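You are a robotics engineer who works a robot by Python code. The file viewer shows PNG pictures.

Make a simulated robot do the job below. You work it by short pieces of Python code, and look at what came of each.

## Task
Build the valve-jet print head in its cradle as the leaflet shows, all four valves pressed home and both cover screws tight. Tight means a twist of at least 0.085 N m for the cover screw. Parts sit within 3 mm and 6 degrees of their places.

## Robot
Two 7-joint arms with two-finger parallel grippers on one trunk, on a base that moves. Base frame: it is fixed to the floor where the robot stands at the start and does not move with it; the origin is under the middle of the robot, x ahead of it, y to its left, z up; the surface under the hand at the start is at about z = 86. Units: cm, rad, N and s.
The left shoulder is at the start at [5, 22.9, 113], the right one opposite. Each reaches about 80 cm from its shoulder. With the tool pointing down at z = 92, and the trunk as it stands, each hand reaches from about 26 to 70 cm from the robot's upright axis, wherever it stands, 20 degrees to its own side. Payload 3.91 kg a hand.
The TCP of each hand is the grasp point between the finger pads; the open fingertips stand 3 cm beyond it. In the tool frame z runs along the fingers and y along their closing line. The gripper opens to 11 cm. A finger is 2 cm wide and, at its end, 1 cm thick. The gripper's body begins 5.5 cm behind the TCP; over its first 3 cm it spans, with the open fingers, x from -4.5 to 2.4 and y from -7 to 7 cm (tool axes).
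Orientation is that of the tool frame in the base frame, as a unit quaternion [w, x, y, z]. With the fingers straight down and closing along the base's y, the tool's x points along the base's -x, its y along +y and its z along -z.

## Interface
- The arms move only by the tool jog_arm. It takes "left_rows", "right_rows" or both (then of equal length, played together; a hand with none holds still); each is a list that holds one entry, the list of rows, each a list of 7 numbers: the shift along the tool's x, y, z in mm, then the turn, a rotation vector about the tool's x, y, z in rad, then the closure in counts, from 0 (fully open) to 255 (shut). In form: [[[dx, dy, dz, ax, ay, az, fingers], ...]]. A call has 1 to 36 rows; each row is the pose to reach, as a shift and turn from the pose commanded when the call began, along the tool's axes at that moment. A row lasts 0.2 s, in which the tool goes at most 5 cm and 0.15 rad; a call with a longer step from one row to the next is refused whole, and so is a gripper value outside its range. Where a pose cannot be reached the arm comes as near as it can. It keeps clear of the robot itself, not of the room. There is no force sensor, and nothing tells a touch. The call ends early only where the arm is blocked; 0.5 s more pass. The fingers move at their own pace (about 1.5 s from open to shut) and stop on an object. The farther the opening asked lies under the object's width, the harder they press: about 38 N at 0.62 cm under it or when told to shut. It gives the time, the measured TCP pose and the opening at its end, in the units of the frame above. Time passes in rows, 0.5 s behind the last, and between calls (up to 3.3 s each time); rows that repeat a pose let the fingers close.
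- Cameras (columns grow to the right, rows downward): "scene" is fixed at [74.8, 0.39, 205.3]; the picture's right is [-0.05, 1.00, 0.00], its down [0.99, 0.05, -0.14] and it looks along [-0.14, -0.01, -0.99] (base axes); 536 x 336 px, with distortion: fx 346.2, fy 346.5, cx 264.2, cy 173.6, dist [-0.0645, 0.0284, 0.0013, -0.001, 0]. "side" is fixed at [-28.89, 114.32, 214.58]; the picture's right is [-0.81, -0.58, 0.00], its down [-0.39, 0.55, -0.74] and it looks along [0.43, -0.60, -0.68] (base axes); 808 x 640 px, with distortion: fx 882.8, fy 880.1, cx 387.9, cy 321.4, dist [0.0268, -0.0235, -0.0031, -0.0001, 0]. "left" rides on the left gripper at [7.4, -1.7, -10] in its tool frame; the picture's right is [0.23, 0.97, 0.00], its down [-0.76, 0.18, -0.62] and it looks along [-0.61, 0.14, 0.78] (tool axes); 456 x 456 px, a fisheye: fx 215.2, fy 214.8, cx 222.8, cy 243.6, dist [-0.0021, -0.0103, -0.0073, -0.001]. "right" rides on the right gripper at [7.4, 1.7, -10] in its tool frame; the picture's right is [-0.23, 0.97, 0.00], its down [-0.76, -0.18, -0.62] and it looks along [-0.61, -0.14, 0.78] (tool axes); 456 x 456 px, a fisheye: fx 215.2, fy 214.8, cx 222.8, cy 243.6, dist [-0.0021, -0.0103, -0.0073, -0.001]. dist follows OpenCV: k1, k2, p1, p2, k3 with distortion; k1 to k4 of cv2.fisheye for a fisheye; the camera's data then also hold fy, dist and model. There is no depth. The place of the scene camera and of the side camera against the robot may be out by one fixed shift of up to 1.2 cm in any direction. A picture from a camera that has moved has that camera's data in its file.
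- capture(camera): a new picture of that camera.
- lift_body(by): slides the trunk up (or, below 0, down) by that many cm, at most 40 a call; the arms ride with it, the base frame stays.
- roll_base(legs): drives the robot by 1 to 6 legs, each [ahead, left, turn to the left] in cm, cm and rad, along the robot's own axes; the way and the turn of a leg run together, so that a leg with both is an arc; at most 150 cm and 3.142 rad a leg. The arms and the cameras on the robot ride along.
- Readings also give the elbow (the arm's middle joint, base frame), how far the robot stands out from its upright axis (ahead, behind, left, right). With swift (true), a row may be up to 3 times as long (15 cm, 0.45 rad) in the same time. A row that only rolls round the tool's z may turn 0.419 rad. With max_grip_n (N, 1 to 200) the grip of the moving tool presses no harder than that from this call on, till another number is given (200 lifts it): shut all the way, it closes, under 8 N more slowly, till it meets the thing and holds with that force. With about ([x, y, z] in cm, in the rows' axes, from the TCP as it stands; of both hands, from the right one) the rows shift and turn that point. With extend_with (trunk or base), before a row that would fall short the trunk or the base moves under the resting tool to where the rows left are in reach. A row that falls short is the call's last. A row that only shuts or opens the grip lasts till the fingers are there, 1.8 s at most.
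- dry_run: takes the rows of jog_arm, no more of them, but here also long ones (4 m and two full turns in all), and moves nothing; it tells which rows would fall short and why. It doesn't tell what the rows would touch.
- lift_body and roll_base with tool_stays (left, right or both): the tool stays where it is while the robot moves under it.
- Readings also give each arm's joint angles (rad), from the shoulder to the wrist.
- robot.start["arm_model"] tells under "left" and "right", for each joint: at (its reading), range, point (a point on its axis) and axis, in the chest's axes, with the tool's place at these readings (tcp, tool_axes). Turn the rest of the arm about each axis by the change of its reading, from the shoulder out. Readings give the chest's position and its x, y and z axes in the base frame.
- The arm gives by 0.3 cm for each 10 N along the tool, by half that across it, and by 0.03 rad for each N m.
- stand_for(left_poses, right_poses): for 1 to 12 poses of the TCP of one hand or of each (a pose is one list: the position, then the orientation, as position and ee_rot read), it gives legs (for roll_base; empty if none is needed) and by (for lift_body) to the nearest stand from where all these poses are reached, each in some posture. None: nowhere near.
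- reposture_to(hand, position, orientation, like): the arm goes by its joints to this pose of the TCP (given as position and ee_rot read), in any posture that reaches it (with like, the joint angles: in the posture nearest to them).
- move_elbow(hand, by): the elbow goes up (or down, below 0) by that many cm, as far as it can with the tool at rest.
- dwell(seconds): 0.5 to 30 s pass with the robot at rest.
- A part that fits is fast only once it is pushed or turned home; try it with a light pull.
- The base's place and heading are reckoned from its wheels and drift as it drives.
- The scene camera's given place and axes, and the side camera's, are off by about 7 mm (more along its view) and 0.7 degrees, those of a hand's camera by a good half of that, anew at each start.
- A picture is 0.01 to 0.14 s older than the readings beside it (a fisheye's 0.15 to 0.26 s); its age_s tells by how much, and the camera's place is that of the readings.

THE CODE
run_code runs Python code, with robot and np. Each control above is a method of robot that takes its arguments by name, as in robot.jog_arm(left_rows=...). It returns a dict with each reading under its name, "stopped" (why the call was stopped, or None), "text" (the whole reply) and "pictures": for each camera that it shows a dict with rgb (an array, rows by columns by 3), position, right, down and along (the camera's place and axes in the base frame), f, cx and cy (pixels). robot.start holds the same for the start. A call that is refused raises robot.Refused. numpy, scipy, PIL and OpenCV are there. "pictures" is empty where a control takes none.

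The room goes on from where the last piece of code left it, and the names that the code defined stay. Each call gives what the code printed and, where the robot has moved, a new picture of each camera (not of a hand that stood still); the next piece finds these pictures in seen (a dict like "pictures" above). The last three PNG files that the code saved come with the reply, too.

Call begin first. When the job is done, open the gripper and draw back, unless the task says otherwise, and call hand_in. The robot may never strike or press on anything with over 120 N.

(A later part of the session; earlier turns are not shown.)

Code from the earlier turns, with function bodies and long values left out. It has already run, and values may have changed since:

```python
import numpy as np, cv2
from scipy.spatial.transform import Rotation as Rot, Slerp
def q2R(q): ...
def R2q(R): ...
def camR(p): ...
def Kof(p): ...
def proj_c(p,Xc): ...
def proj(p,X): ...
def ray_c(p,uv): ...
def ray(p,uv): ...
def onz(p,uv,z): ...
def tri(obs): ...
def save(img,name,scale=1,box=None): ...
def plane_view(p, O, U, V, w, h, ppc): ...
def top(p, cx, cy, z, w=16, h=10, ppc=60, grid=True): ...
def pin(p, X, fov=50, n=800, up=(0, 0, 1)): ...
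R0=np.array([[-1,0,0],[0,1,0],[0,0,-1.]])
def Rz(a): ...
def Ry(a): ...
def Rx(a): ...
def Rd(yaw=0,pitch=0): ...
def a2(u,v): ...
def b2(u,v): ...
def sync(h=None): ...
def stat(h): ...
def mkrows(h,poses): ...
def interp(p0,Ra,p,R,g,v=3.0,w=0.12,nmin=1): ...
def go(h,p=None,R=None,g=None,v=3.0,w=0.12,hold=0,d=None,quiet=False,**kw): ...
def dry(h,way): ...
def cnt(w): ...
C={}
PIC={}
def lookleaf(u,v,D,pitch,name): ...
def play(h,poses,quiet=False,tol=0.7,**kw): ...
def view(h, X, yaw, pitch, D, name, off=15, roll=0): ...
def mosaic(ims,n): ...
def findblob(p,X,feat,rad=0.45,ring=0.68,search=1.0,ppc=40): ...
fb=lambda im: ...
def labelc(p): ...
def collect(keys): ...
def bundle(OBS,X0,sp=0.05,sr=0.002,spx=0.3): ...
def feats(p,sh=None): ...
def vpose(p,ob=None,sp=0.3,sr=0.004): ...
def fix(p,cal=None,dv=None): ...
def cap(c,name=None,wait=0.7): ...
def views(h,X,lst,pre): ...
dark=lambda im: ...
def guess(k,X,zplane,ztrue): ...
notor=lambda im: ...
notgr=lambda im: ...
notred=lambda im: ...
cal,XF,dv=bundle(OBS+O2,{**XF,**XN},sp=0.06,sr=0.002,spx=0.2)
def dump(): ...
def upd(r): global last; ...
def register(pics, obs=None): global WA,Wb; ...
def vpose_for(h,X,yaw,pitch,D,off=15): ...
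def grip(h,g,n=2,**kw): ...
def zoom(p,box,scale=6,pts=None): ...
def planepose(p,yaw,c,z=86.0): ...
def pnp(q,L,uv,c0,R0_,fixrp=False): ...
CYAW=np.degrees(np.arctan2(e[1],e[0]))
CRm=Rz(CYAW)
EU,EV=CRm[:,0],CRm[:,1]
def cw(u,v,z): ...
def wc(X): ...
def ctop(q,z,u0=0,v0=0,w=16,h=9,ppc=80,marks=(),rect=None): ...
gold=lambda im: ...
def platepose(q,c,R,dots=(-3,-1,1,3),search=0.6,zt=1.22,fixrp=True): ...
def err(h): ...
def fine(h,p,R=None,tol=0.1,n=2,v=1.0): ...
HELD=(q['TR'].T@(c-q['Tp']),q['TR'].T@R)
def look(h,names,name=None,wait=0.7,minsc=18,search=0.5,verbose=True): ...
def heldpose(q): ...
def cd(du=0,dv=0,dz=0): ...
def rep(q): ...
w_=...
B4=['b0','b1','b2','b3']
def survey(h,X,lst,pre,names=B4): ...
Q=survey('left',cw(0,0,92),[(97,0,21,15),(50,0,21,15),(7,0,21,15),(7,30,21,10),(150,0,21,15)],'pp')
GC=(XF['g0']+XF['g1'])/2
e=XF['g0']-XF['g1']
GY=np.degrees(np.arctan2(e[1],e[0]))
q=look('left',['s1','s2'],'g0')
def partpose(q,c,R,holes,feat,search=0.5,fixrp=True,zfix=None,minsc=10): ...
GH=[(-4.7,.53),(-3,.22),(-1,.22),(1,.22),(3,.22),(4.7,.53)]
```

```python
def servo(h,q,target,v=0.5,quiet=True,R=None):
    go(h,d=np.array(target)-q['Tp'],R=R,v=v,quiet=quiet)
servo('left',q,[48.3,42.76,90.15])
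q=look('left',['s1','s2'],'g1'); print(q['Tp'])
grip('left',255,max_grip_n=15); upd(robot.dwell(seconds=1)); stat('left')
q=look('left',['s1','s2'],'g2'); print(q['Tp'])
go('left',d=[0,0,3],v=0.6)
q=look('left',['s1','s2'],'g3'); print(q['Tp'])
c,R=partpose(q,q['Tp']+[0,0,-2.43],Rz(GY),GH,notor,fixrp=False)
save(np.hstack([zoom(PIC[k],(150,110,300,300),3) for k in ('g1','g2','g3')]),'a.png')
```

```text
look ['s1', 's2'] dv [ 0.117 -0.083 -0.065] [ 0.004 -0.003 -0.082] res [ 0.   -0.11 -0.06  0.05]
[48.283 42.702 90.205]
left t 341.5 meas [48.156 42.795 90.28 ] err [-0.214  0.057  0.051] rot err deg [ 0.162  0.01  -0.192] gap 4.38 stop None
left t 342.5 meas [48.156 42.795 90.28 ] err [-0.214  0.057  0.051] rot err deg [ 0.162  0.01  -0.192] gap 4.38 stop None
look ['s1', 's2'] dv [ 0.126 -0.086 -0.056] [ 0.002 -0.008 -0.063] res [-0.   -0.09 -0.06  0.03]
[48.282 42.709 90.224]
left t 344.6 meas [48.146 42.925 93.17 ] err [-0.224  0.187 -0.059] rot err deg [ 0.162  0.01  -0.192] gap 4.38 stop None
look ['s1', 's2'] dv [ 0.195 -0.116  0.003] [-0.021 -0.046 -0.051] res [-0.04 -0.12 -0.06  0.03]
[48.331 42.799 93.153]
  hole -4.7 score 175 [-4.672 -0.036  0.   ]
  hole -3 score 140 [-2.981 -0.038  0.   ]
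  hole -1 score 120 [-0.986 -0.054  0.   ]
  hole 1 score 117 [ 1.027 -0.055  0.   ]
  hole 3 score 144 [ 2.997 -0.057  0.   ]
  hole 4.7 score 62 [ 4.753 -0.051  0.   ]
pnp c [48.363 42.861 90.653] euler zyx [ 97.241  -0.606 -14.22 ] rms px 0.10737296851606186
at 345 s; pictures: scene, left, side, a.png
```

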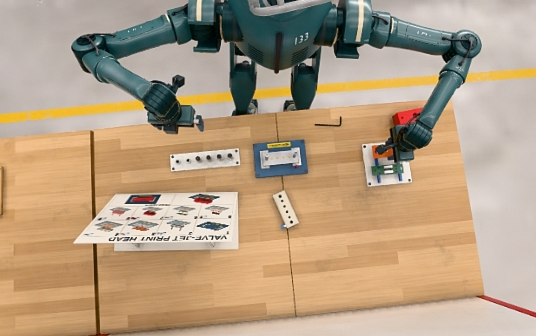

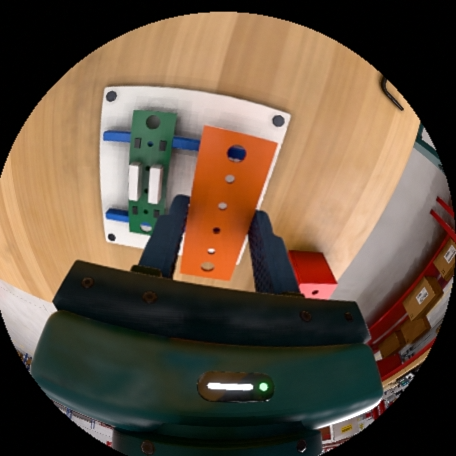

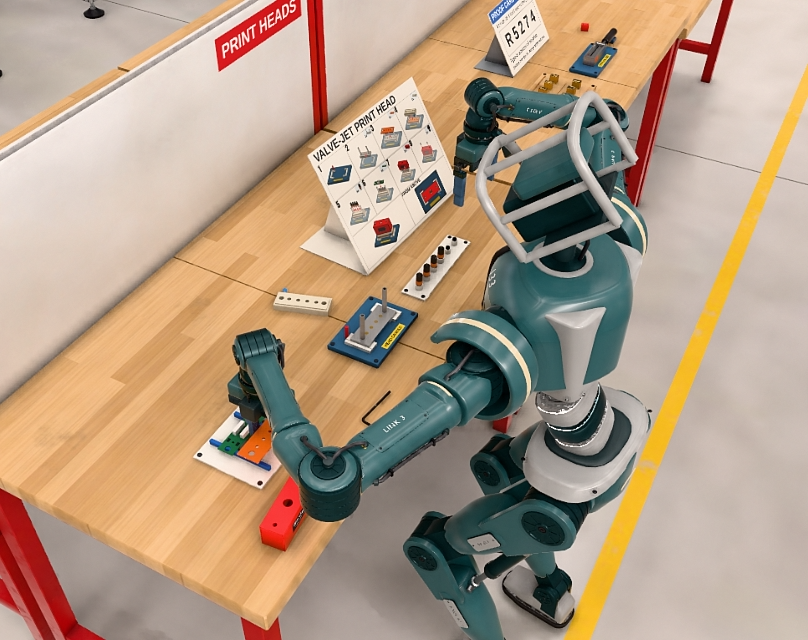

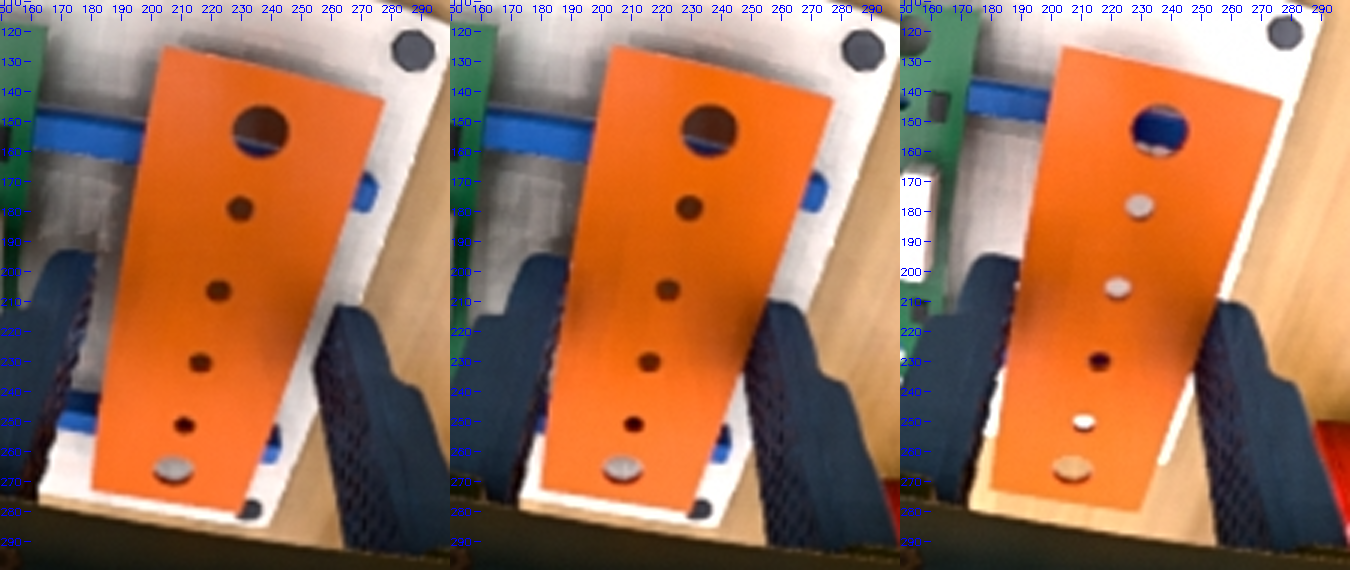

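```python
def sethold(q,c,R):
    global HELD
    y,p_,r_=Rot.from_matrix(R).as_euler('ZYX',degrees=True); R=Rot.from_euler('ZYX',[y,p_,0],degrees=True).as_matrix()
    HELD=(q['TR'].T@(c-q['Tp']),q['TR'].T@R); print('held',HELD[0],np.degrees(Rot.from_matrix(R0.T@HELD[1]).as_rotvec()))
sethold(q,c,R)
go('left',d=[0,0,8],v=2,quiet=True)
go('left',cw(0,0,101),Rd(CYAW,0),v=2.5,quiet=True)
go('left',cw(-0.03,0,98.3),v=0.6)
q=look('left',['b1','b2'],'g4'); w_,e_=rep(q)
def align(h,q,tu,tv,tz,tyaw=0.0,level=True,v=0.3):
    c,R=heldpose(q); y,p_,r_=Rot.from_matrix(CRm.T@R).as_euler('ZYX',degrees=True)
    Rt=CRm@Rot.from_euler('ZYX',[tyaw,0 if level else p_,r_],degrees=True).as_matrix(); dR=Rt@R.T
    tp=cw(tu,tv,tz)-dR@(c-q['Tp'])
    go(h,d=tp-q['Tp'],R=dR@C[h][1],v=v,quiet=True)
align('left',q,-0.03,0,95.15)
q=look('left',['b1','b2'],'g5'); w_,e_=rep(q)
save(np.vstack([ctop(q,w_[2],w=16,h=6,ppc=80,marks=[(4.68,0,.55),(-4.75,0,.55)]),ctop(q,94.63,w=16,h=6,ppc=80,marks=[(4.68,0,.5),(-4.75,0,.5)])]),'a.png')
```

```text
held [-0.052 -0.038  2.501] [ 0.054 -0.47   0.044]
left t 351.4 meas [51.656  5.912 98.34 ] err [-0.165 -0.041  0.04 ] rot err deg [ 0.162  0.01  -0.137] gap 4.38 stop None
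look ['b1', 'b2'] dv [-0.007  0.02  -0.081] [ 0.025  0.002 -0.025] res [ 0.08 -0.02 -0.09  0.02]
held part in cradle frame [ 0.033  0.155 95.768] [-0.118 -0.657  0.042]
look ['b1', 'b2'] dv [-0.015  0.021 -0.129] [0.036 0.004 0.037] res [ 0.11  0.1  -0.1  -0.1 ]
held part in cradle frame [ 0.048 -0.019 95.19 ] [-0.219 -0.108  0.159]
at 354 s; pictures: scene, left, side, a.png
```

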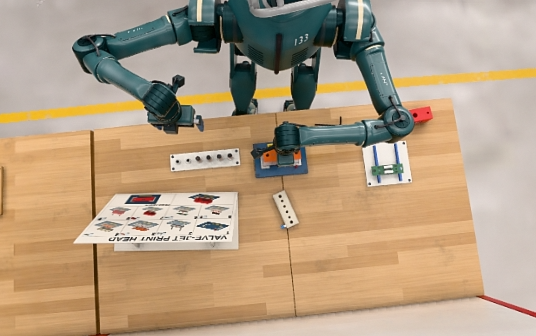

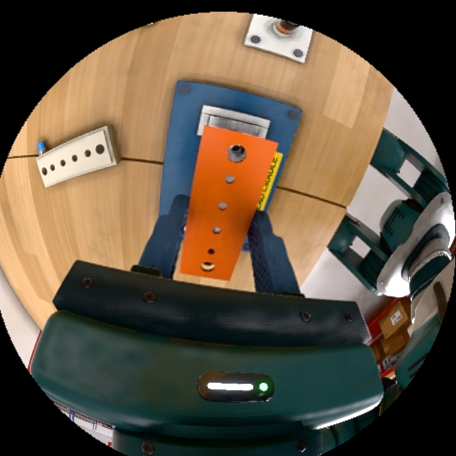

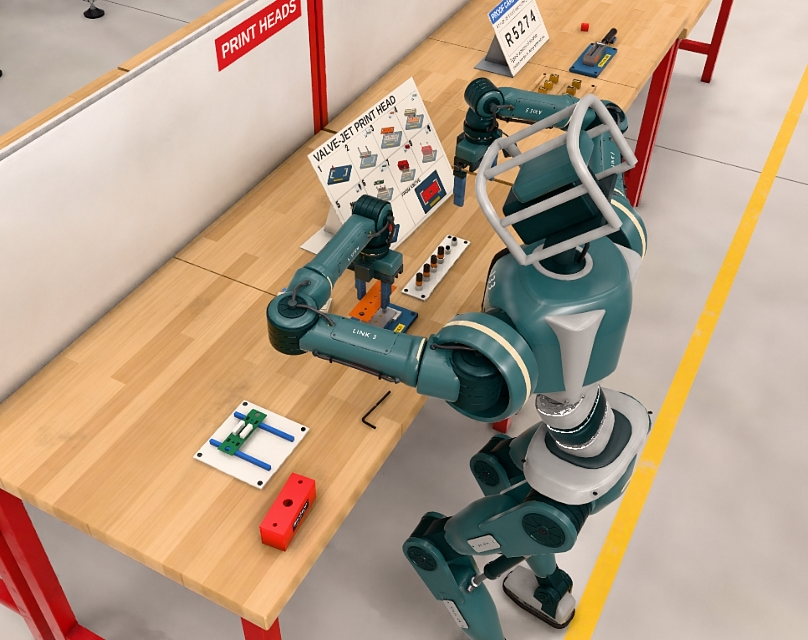

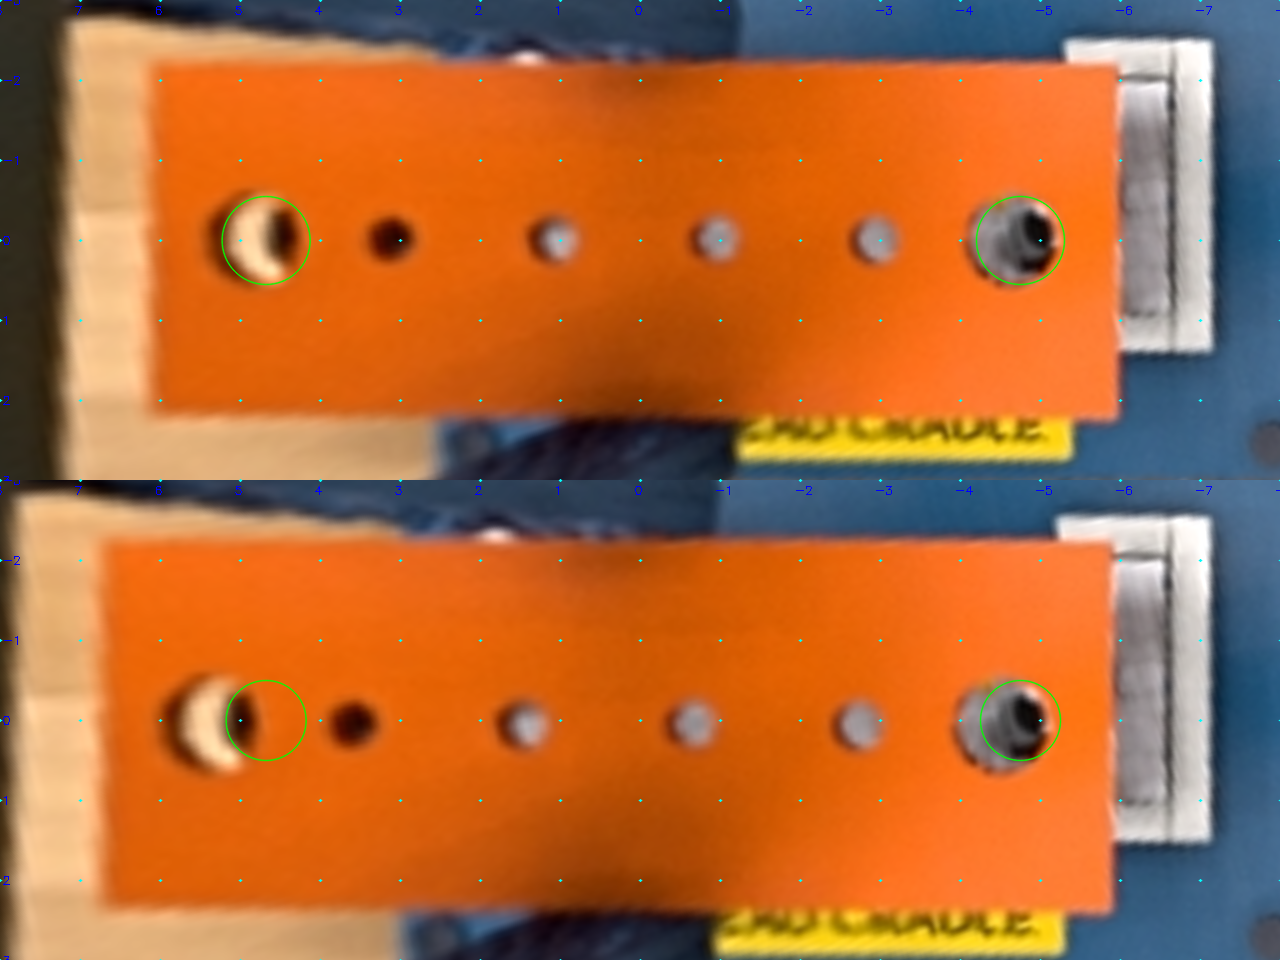

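```python
align('left',q,-0.035,0,95.0)
q=look('left',['b1','b2'],'g6'); w_,e_=rep(q)
ok=abs(w_[0]+0.035)<0.06 and abs(w_[1])<0.06
if ok:
    align('left',q,-0.035,0,94.3,v=0.15)
    q=look('left',['b1','b2'],'g7'); w_,e_=rep(q); stat('left')
c,R=heldpose(q); partpose(q,c,R,GH[1:5],notor)
save(np.vstack([ctop(q,w_[2],w=16,h=6,ppc=80,marks=[(4.68,0,.55),(-4.75,0,.55)]),ctop(q,94.63,w=16,h=6,ppc=80,marks=[(4.68,0,.5),(-4.75,0,.5)])]),'a.png')
```

```text
look ['b1', 'b2'] dv [ 0.028 -0.035 -0.008] [-0.008 -0.01  -0.046] res [ 0.01 -0.1  -0.04  0.07]
held part in cradle frame [-0.03   0.023 94.951] [0.431 0.509 0.112]
look ['b1', 'b2'] dv [-0.107  0.003 -0.069] [ 0.016  0.032 -0.017] res [ 0.09  0.04 -0.04 -0.02]
held part in cradle frame [-0.052 -0.141 94.62 ] [-0.024  0.243  0.05 ]
left t 356.9 meas [52.036  5.922 97.19 ] err [0.04  0.086 0.349] rot err deg [-0.469 -0.097  0.042] gap 4.38 stop None
  hole -3 score 131 [-2.934  0.026  0.   ]
  hole -1 score 118 [-0.961 -0.007  0.   ]
  hole 1 score 127 [ 0.997  0.005 -0.   ]
  hole 3 score 105 [ 2.974 -0.02  -0.   ]
pnp c [51.92   6.087 94.413] euler zyx [96.981  0.243  0.05 ] rms px 0.10523469841330557
at 357 s; pictures: scene, left, side, a.png
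```

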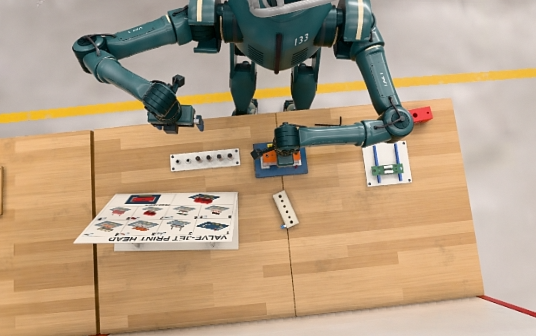

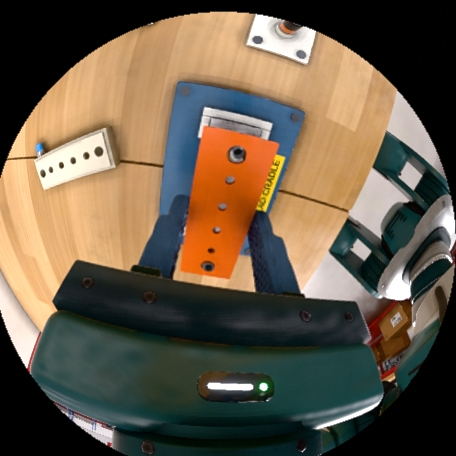

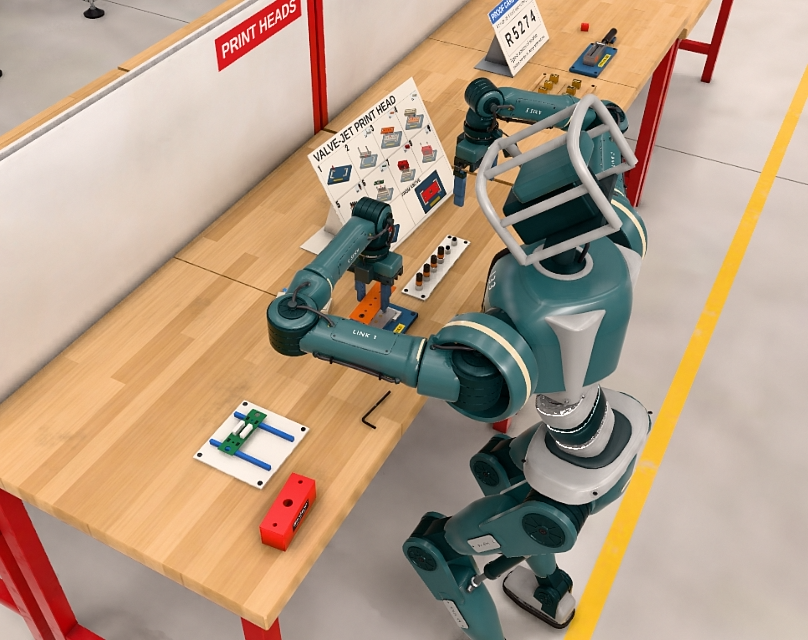

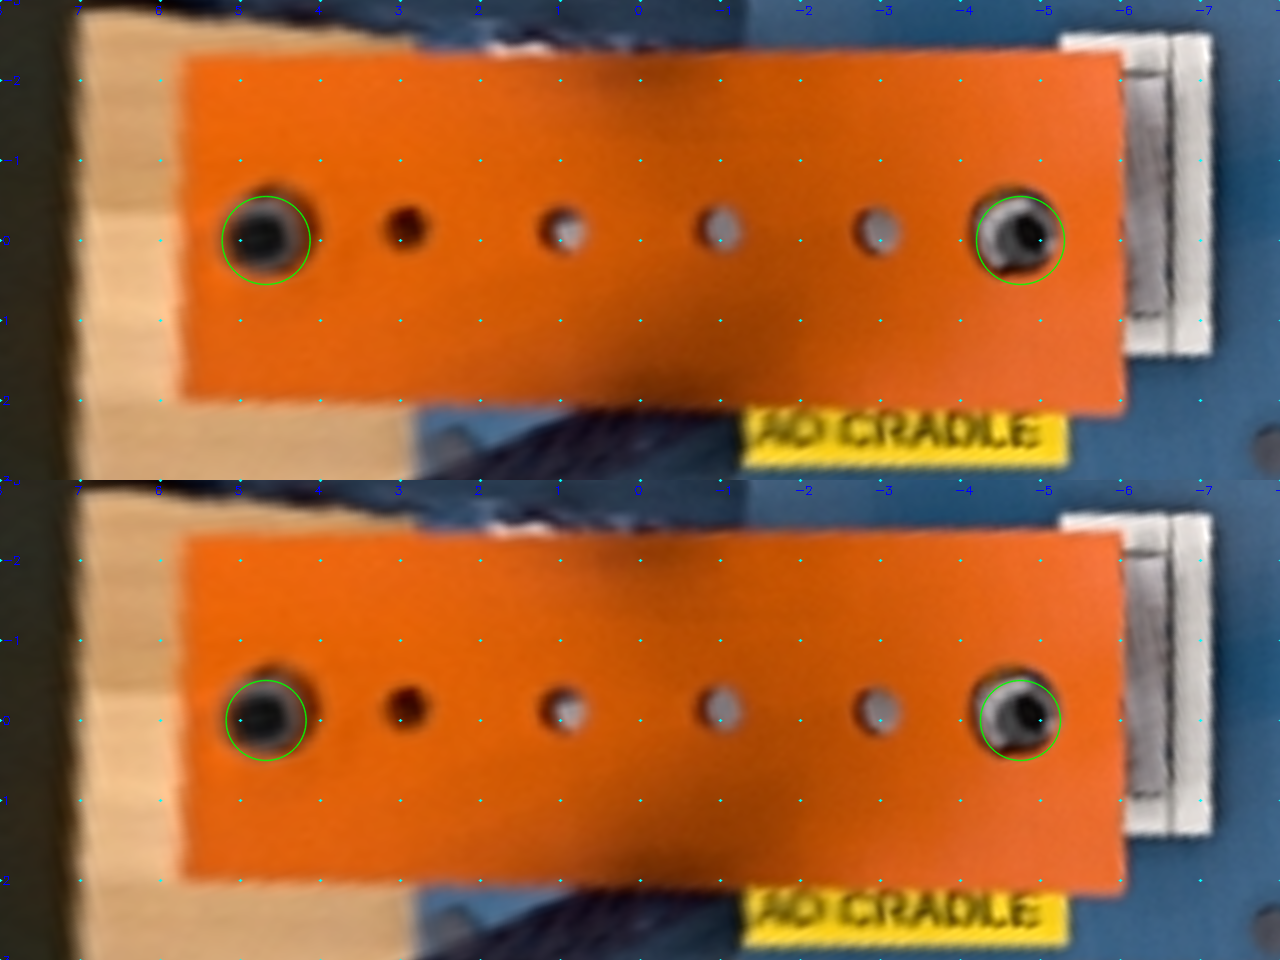

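```python
go('left',d=cd(0,0,0.55),v=0.2)
q=look('left',['b1','b2'],'g8'); w_,e_=rep(q)
c,R=heldpose(q); c,R=partpose(q,c,R,GH[1:5],notor,fixrp=False)
save(np.vstack([np.hstack([zoom(PIC[k],(170,110,300,300),3) for k in ('g6','g7','g8')])]),'b.png')
save(np.vstack([ctop(q,w_[2],w=16,h=6,ppc=80,marks=[(4.68,0,.55),(-4.75,0,.55)])]),'a.png')
```

```text
left t 357.8 meas [52.016  5.882 97.38 ] err [ 0.02   0.046 -0.011] rot err deg [-0.145 -0.077 -0.044] gap 4.38 stop None
look ['b1', 'b2'] dv [-0.124  0.026 -0.053] [ 0.019  0.038 -0.039] res [ 0.08  0.01 -0.04  0.02]
held part in cradle frame [-0.051 -0.114 94.826] [-0.133 -0.085  0.034]
  hole -3 score 139 [-2.935  0.016 -0.   ]
  hole -1 score 128 [-0.961 -0.008 -0.   ]
  hole 1 score 135 [0.992 0.011 0.   ]
  hole 3 score 111 [ 2.954 -0.017  0.   ]
pnp c [51.904  6.055 94.671] euler zyx [ 97.095   0.583 -28.944] rms px 0.1067503454417248
at 359 s; pictures: scene, side, b.png, a.png
```

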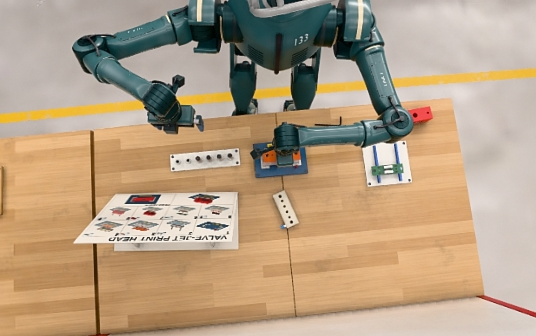

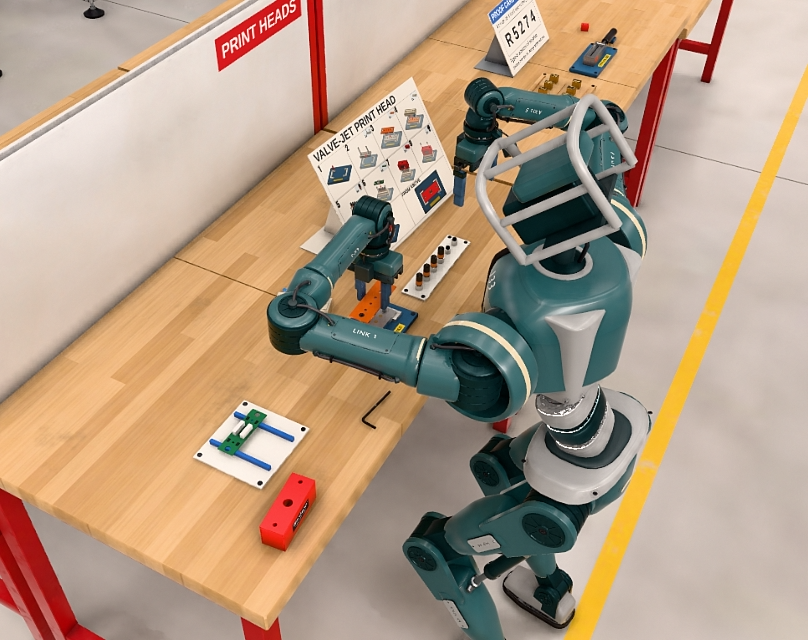

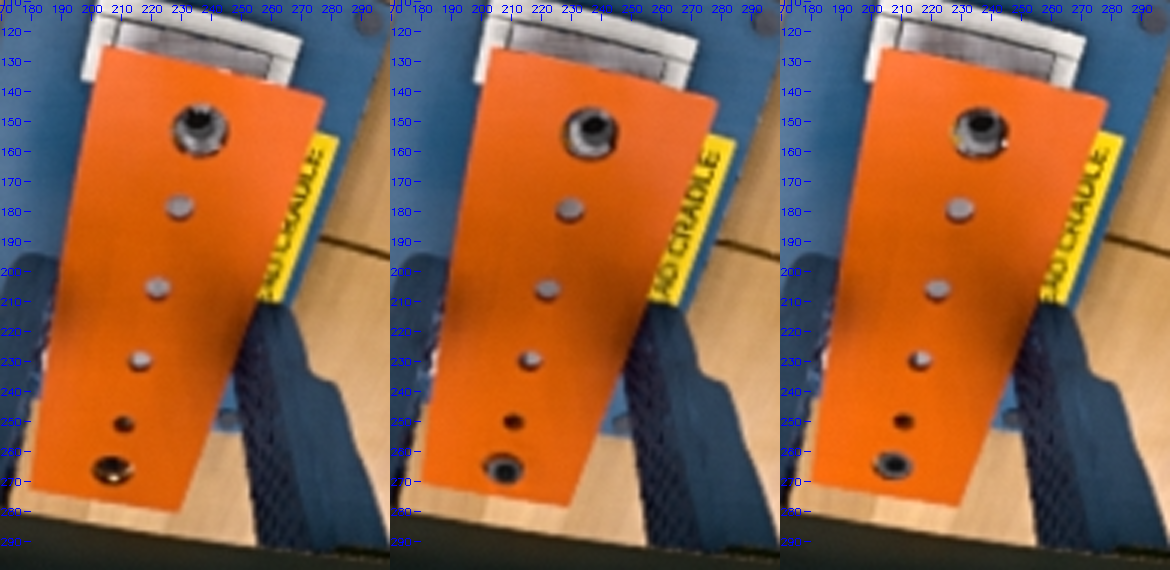

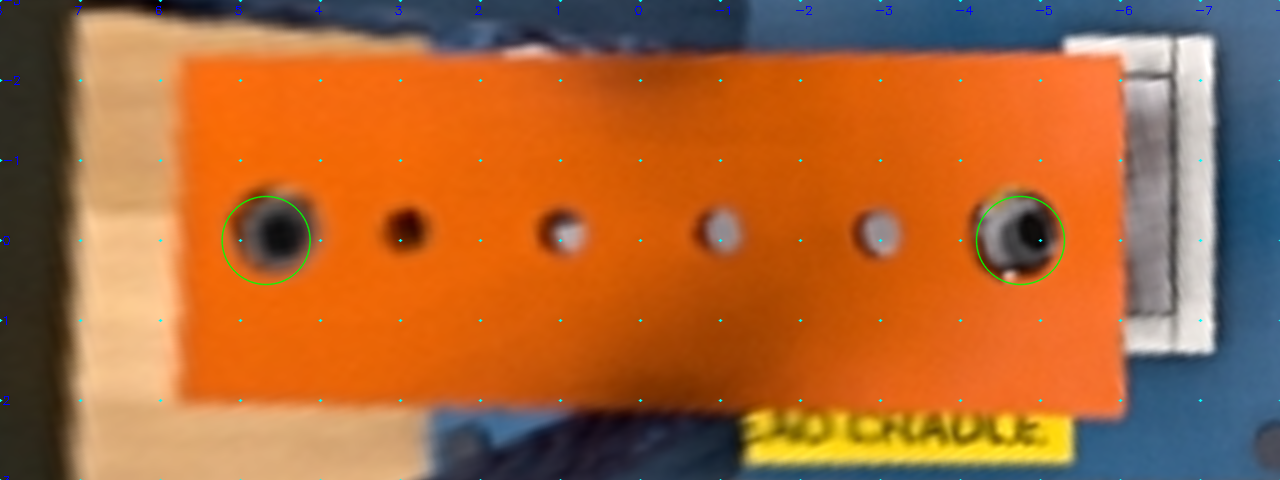

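```python
go('left',d=cd(0.01,0.11,0),quiet=True)
q=look('left',['b1','b2'],'g9'); w_,e_=rep(q)
im1=ctop(q,94.9,w=16,h=4,ppc=80,marks=[(4.68,0,.55),(-4.75,0,.55)])
if abs(w_[1])<0.06:
    go('left',d=cd(0,0,-0.6),v=0.15)
    q=look('left',['b1','b2'],'g10'); w_,e_=rep(q)
save(np.vstack([im1,ctop(q,94.63,w=16,h=4,ppc=80,marks=[(4.68,0,.5),(-4.75,0,.5)])]),'a.png')
```

```text
look ['b1', 'b2'] dv [-0.093  0.046 -0.072] [ 0.03   0.029 -0.035] res [ 0.09  0.01 -0.06  0.02]
held part in cradle frame [-0.031  0.034 94.817] [-0.129 -0.094  0.023]
left t 360.8 meas [51.806  5.902 96.69 ] err [-0.08   0.071 -0.101] rot err deg [ 0.017 -0.067 -0.044] gap 4.38 stop None
look ['b1', 'b2'] dv [-0.108  0.005 -0.008] [ 0.003  0.032 -0.037] res [ 0.04 -0.01  0.    0.03]
held part in cradle frame [-0.037  0.09  94.192] [-0.13  -0.068  0.03 ]
at 362 s; pictures: scene, left, side, a.png
```

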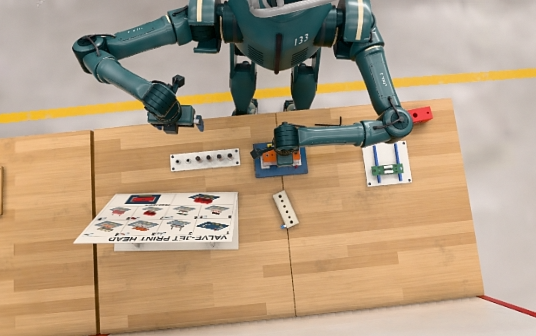

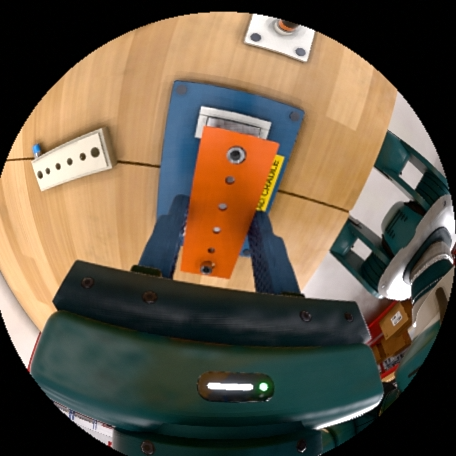

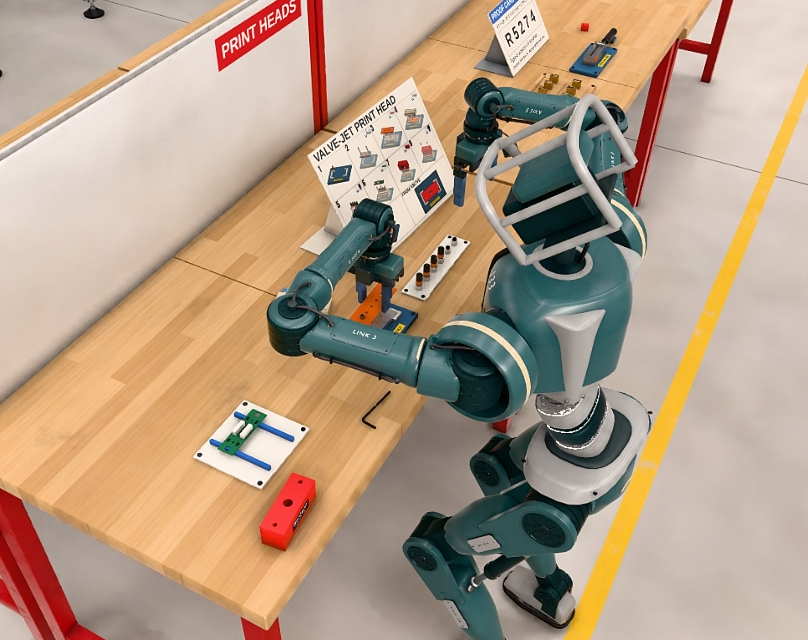

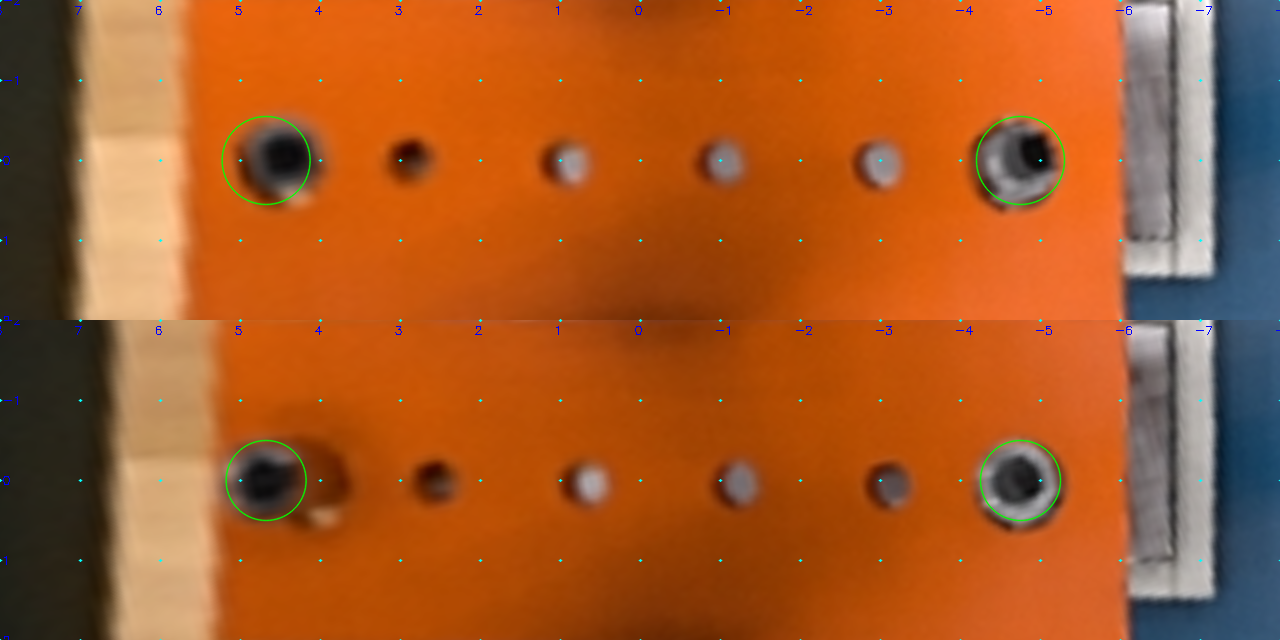

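```python
def slide(h,q,zs,tu=-0.035,tv=0.0,names=('b1','b2'),pre='x',v=0.3,gain=0.7):
    for i,z in enumerate(zs):
        w_=wc(heldpose(q)[0])
        go(h,d=cd(gain*(tu-w_[0]),gain*(tv-w_[1]),z-w_[2]),v=v,quiet=True)
        q=look(h,names,pre+str(i),verbose=False); w_,e_=rep(q); print('   err',*err(h))
        if w_[2]-z>0.25: print('blocked?'); break
    return q
q=slide('left',q,[93.0,91.5,90.0,89.05],pre='gs')
c,R=heldpose(q); partpose(q,c,R,GH[1:5],notor)
save(ctop(q,wc(c)[2],w=16,h=6,ppc=80,marks=[(4.68,0,.5),(-4.75,0,.5)]),'a.png')
```

```text
held part in cradle frame [ 0.022 -0.02  92.915] [-0.124 -0.094  0.006]
   err [-0.102  0.032 -0.14 ] [-0.145 -0.077 -0.044]
held part in cradle frame [ 0.026  0.049 91.602] [-0.125 -0.097 -0.006]
   err [-0.204  0.083  0.005] [-0.145 -0.077 -0.044]
held part in cradle frame [-0.081 -0.018 89.916] [-0.119 -0.08  -0.006]
   err [-0.173  0.181 -0.033] [-0.145 -0.077 -0.044]
held part in cradle frame [-0.09   0.057 89.059] [-0.126 -0.122 -0.016]
   err [-0.246  0.031  0.103] [-0.145 -0.077 -0.044]
  hole -3 score 51 [-2.878 -0.136 -0.   ]
  hole -1 score 107 [-0.932  0.024 -0.   ]
  hole 1 score 106 [ 1.028  0.002 -0.   ]
  hole 3 score 94 [ 2.954 -0.009  0.   ]
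pnp c [51.73   6.135 88.715] euler zyx [98.467 -0.122 -0.016] rms px 0.5050780715096588
at 369 s; pictures: scene, left, side, a.png
```

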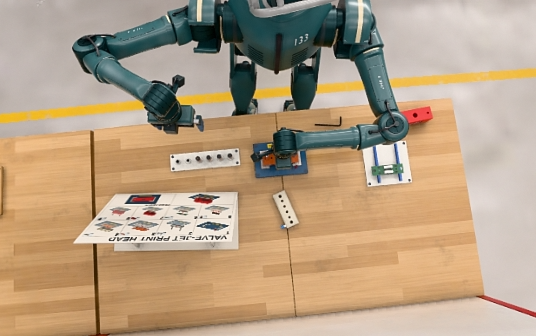

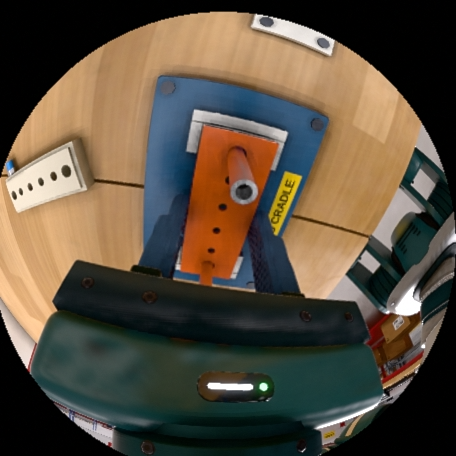

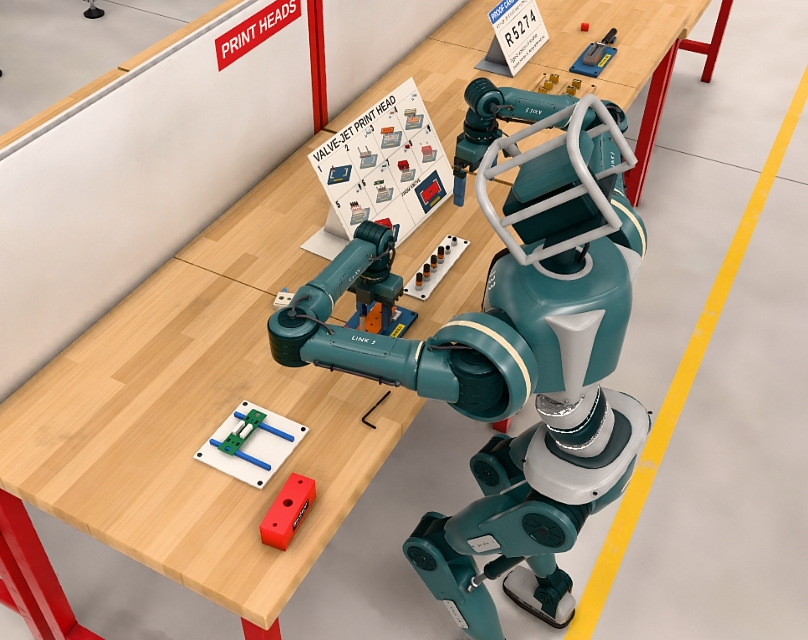

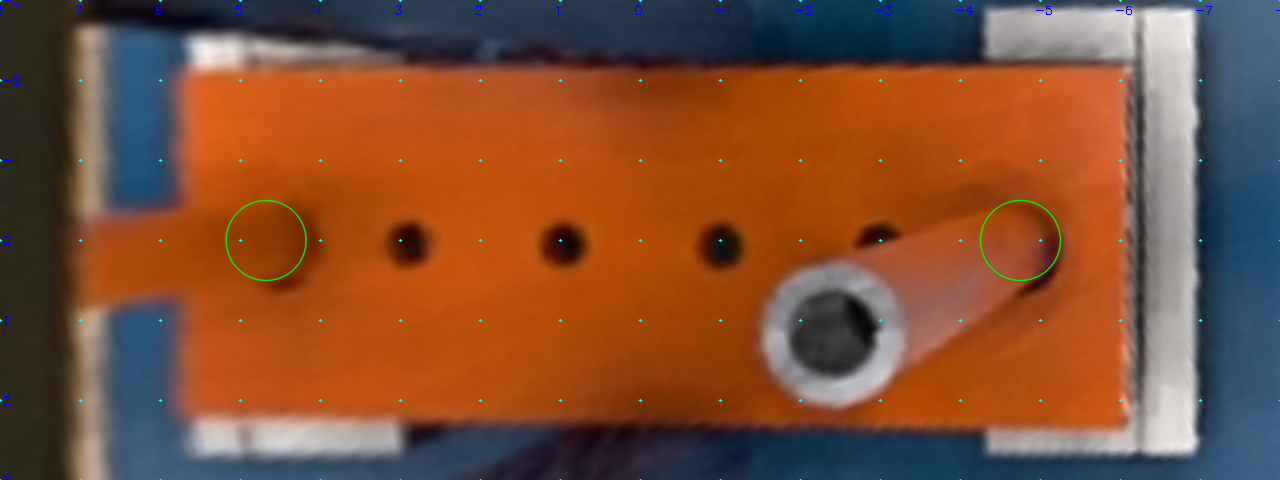

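```python
go('left',d=cd(0.03,-0.04,-0.08),quiet=True)
grip('left',cnt(7))
go('left',d=[0,0,10],v=1.5,quiet=True)
Q=survey('left',cw(0,0,92),[(97,0,21,15),(7,0,21,15),(7,40,21,10)],'pp')
def front(q,v0=0,u0=0,z0=91,w=16,h=10,ppc=70):
    im=plane_view(q,cw(u0,v0,z0),-EU,[0,0,-1],w,h,ppc).copy(); H,W=im.shape[:2]
    for u in range(int(np.ceil(u0-w/2)),int(u0+w/2)+1):
        cv2.putText(im,str(u),(int(W/2-(u-u0)*ppc)-6,14),0,0.4,(0,0,255),1)
        for z in range(int(np.ceil(z0-h/2)),int(z0+h/2)+1): cv2.circle(im,(int(round(W/2-(u-u0)*ppc)),int(round(H/2-(z-z0)*ppc))),1,(0,255,255),-1)
    for z in range(int(np.ceil(z0-h/2)),int(z0+h/2)+1): cv2.putText(im,str(z),(2,int(H/2-(z-z0)*ppc)+4),0,0.4,(0,0,255),1)
    return im
save(np.vstack([ctop(Q[1],88.64,w=16,h=6,ppc=70,rect=(6,2.2),marks=[(u,0,.25) for u in (-3,-1,1,3)]),ctop(Q[1],94.63,w=16,h=3,ppc=70,marks=[(4.68,0,.5),(-4.75,0,.5)]),front(Q[2],2.2,z0=89,h=5)]),'a.png')
```

```text
left t 370.8 meas [51.846  5.822 91.69 ] err [-0.152 -0.004  0.053] rot err deg [-0.145 -0.077 -0.044] gap 6.97 stop None
look ['b1', 'b2', 'b3'] dv [-0.054  0.046  0.03 ] [ 0.053  0.035 -0.018] res [ 0.09 -0.07 -0.12  0.01  0.04  0.12]
look ['b0', 'b1', 'b2', 'b3'] dv [-0.101  0.006  0.06 ] [ 0.024  0.039 -0.098] res [ 0.1   0.12  0.04 -0.04 -0.05 -0.21 -0.09  0.09]
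look ['b0', 'b1', 'b2', 'b3'] dv [-0.055 -0.009 -0.038] [ 0.094 -0.045 -0.116] res [ 0.06  0.17 -0.08  0.03  0.11 -0.22 -0.14  0.  ]
at 380 s; pictures: scene, left, side, a.png
```

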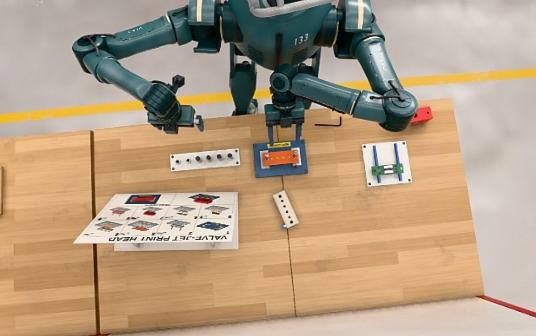

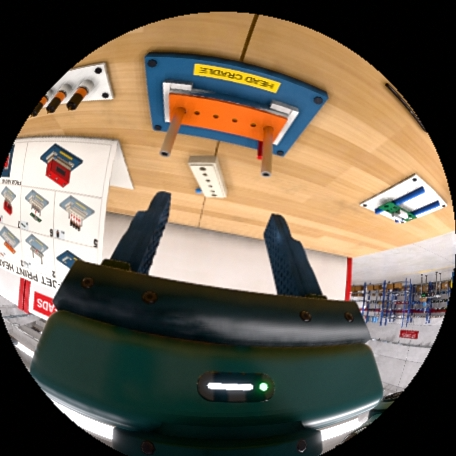

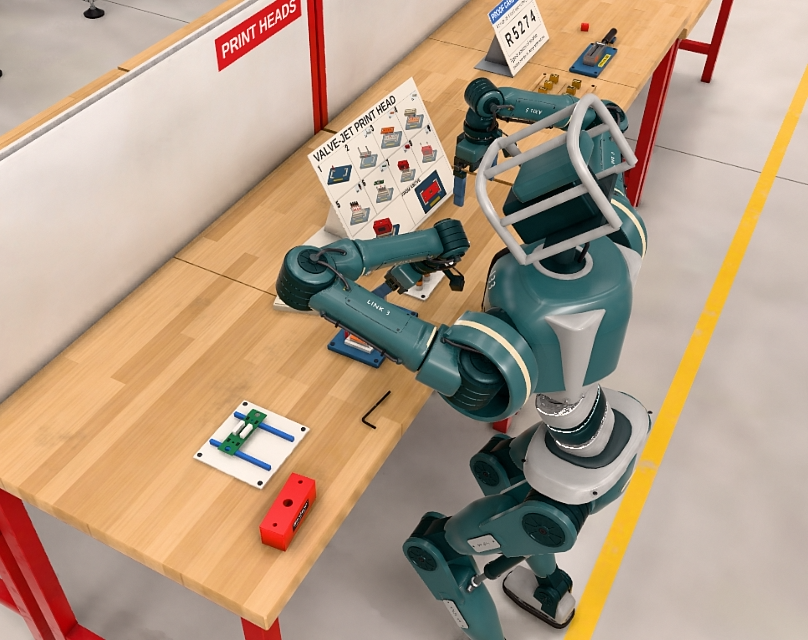

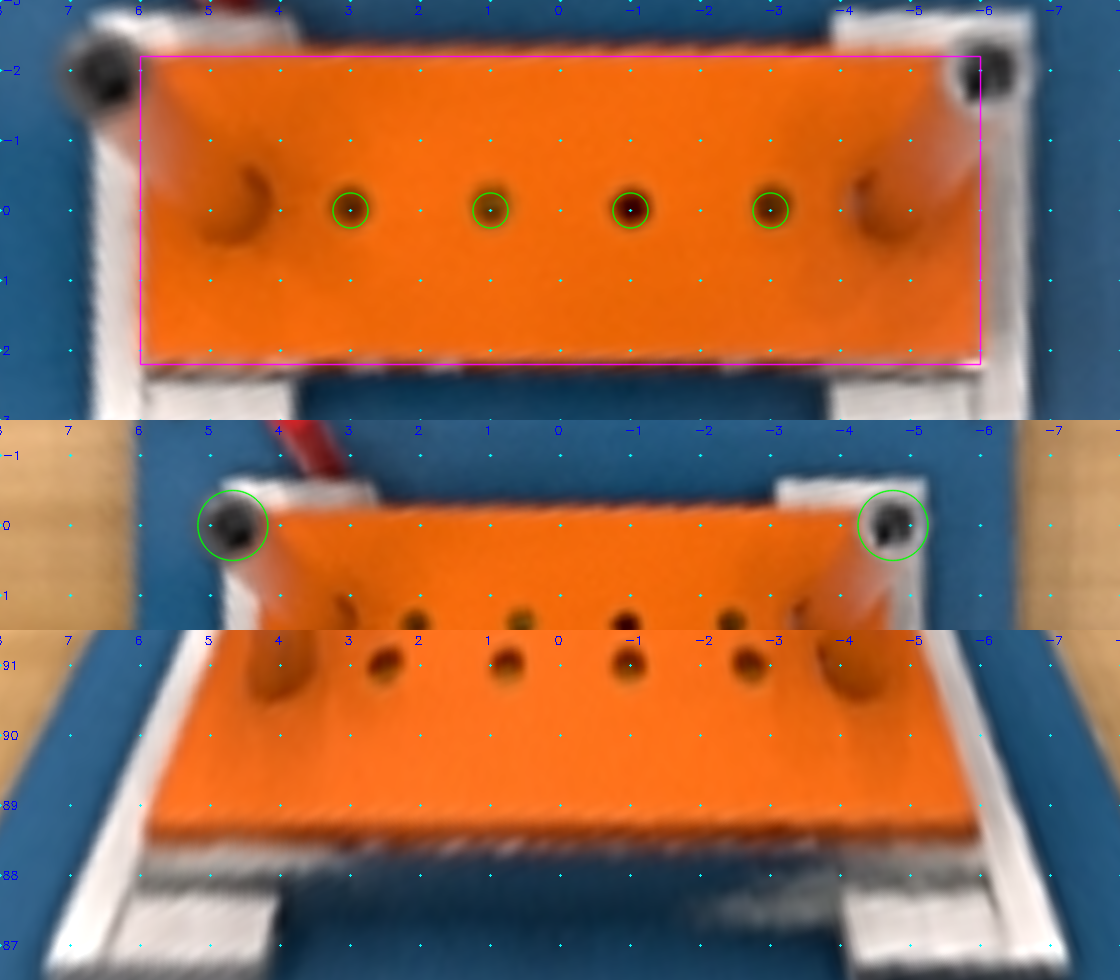

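```python
dump()
go('left',[54,10,105],Rd(60,0),quiet=True)
go('left',[66,10,101],Rd(206,0),quiet=True)
go('left',[69.15,8.27,96],Rd(206.1,0),v=1.5,quiet=True)
q=look('left',[],'m0')
MH=[(-4.7,.55),(-3,.42),(-1,.42),(1,.42),(3,.42),(4.7,.55)]
c,R=partpose(q,np.array([69.15,8.27,87.8]),Rz(206.1),MH,dark)
print(q['Tp'])
for k in ('mf0','mf1','mf2','mf3'): partpose(fix(PIC[k]),np.array([69.15,8.27,87.8]),Rz(206.1),MH,dark)
save(top(q,69.5,8.4,87.8,16,16,50),'a.png')
```

```text
hole -4.7 score 156 [-4.758 -0.117  0.   ]
  hole -3 score 132 [-3.072 -0.127  0.   ]
  hole -1 score 134 [-1.07  -0.132  0.   ]
  hole 1 score 116 [ 0.919 -0.132  0.   ]
  hole 3 score 130 [ 2.924 -0.135  0.   ]
  hole 4.7 score 129 [ 4.628 -0.144  0.   ]
pnp c [69.147  8.412 87.771] euler zyx [-154.034    0.       0.   ] rms px 0.042750098183142085
[68.838  8.359 95.91 ]
  hole -4.7 score 139 [-4.666  0.008  0.   ]
  hole -3 score 120 [-2.959  0.015  0.   ]
  hole -1 score 134 [-0.964  0.003  0.   ]
  hole 1 score 124 [ 1.044 -0.006  0.   ]
  hole 3 score 147 [ 3.039 -0.007  0.   ]
  hole 4.7 score 157 [ 4.727 -0.004  0.   ]
pnp c [69.12   8.255 87.787] euler zyx [-154.016    0.       0.   ] rms px 0.048645926647270285
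  hole -4.7 score 132 [-4.429  0.113  0.   ]
  hole -3 score 132 [-2.75   0.112  0.   ]
  hole -1 score 140 [-0.771  0.106  0.   ]
  hole 1 score 138 [1.208 0.103 0.   ]
  hole 3 score 147 [3.185 0.098 0.   ]
  hole 4.7 score 135 [4.87  0.096 0.   ]
pnp c [69.115  8.151 87.636] euler zyx [-154.013    0.       0.   ] rms px 0.011739647490302308
  hole -4.7 score 143 [-4.712 -0.009  0.   ]
  hole -3 score 125 [-3.021 -0.016  0.   ]
  hole -1 score 134 [-1.032 -0.026  0.   ]
  hole 1 score 126 [ 0.954 -0.042  0.   ]
  hole 3 score 129 [ 2.949 -0.049  0.   ]
  hole 4.7 score 135 [ 4.639 -0.058  0.   ]
pnp c [69.15   8.34  87.693] euler zyx [-154.21    0.      0.  ] rms px 0.0176933583537024
  hole -4.7 score 154 [-4.705  0.014  0.   ]
  hole -3 score 142 [-2.997 -0.001  0.   ]
  hole -1 score 154 [-1.025 -0.001  0.   ]
  hole 1 score 151 [0.945 0.002 0.   ]
  hole 3 score 160 [ 2.945 -0.015  0.   ]
  hole 4.7 score 163 [ 4.64  -0.031  0.   ]
pnp c [69.17   8.291 87.646] euler zyx [-154.127    0.       0.   ] rms px 0.08202415932486821
at 389 s; pictures: scene, left, side, a.png
```

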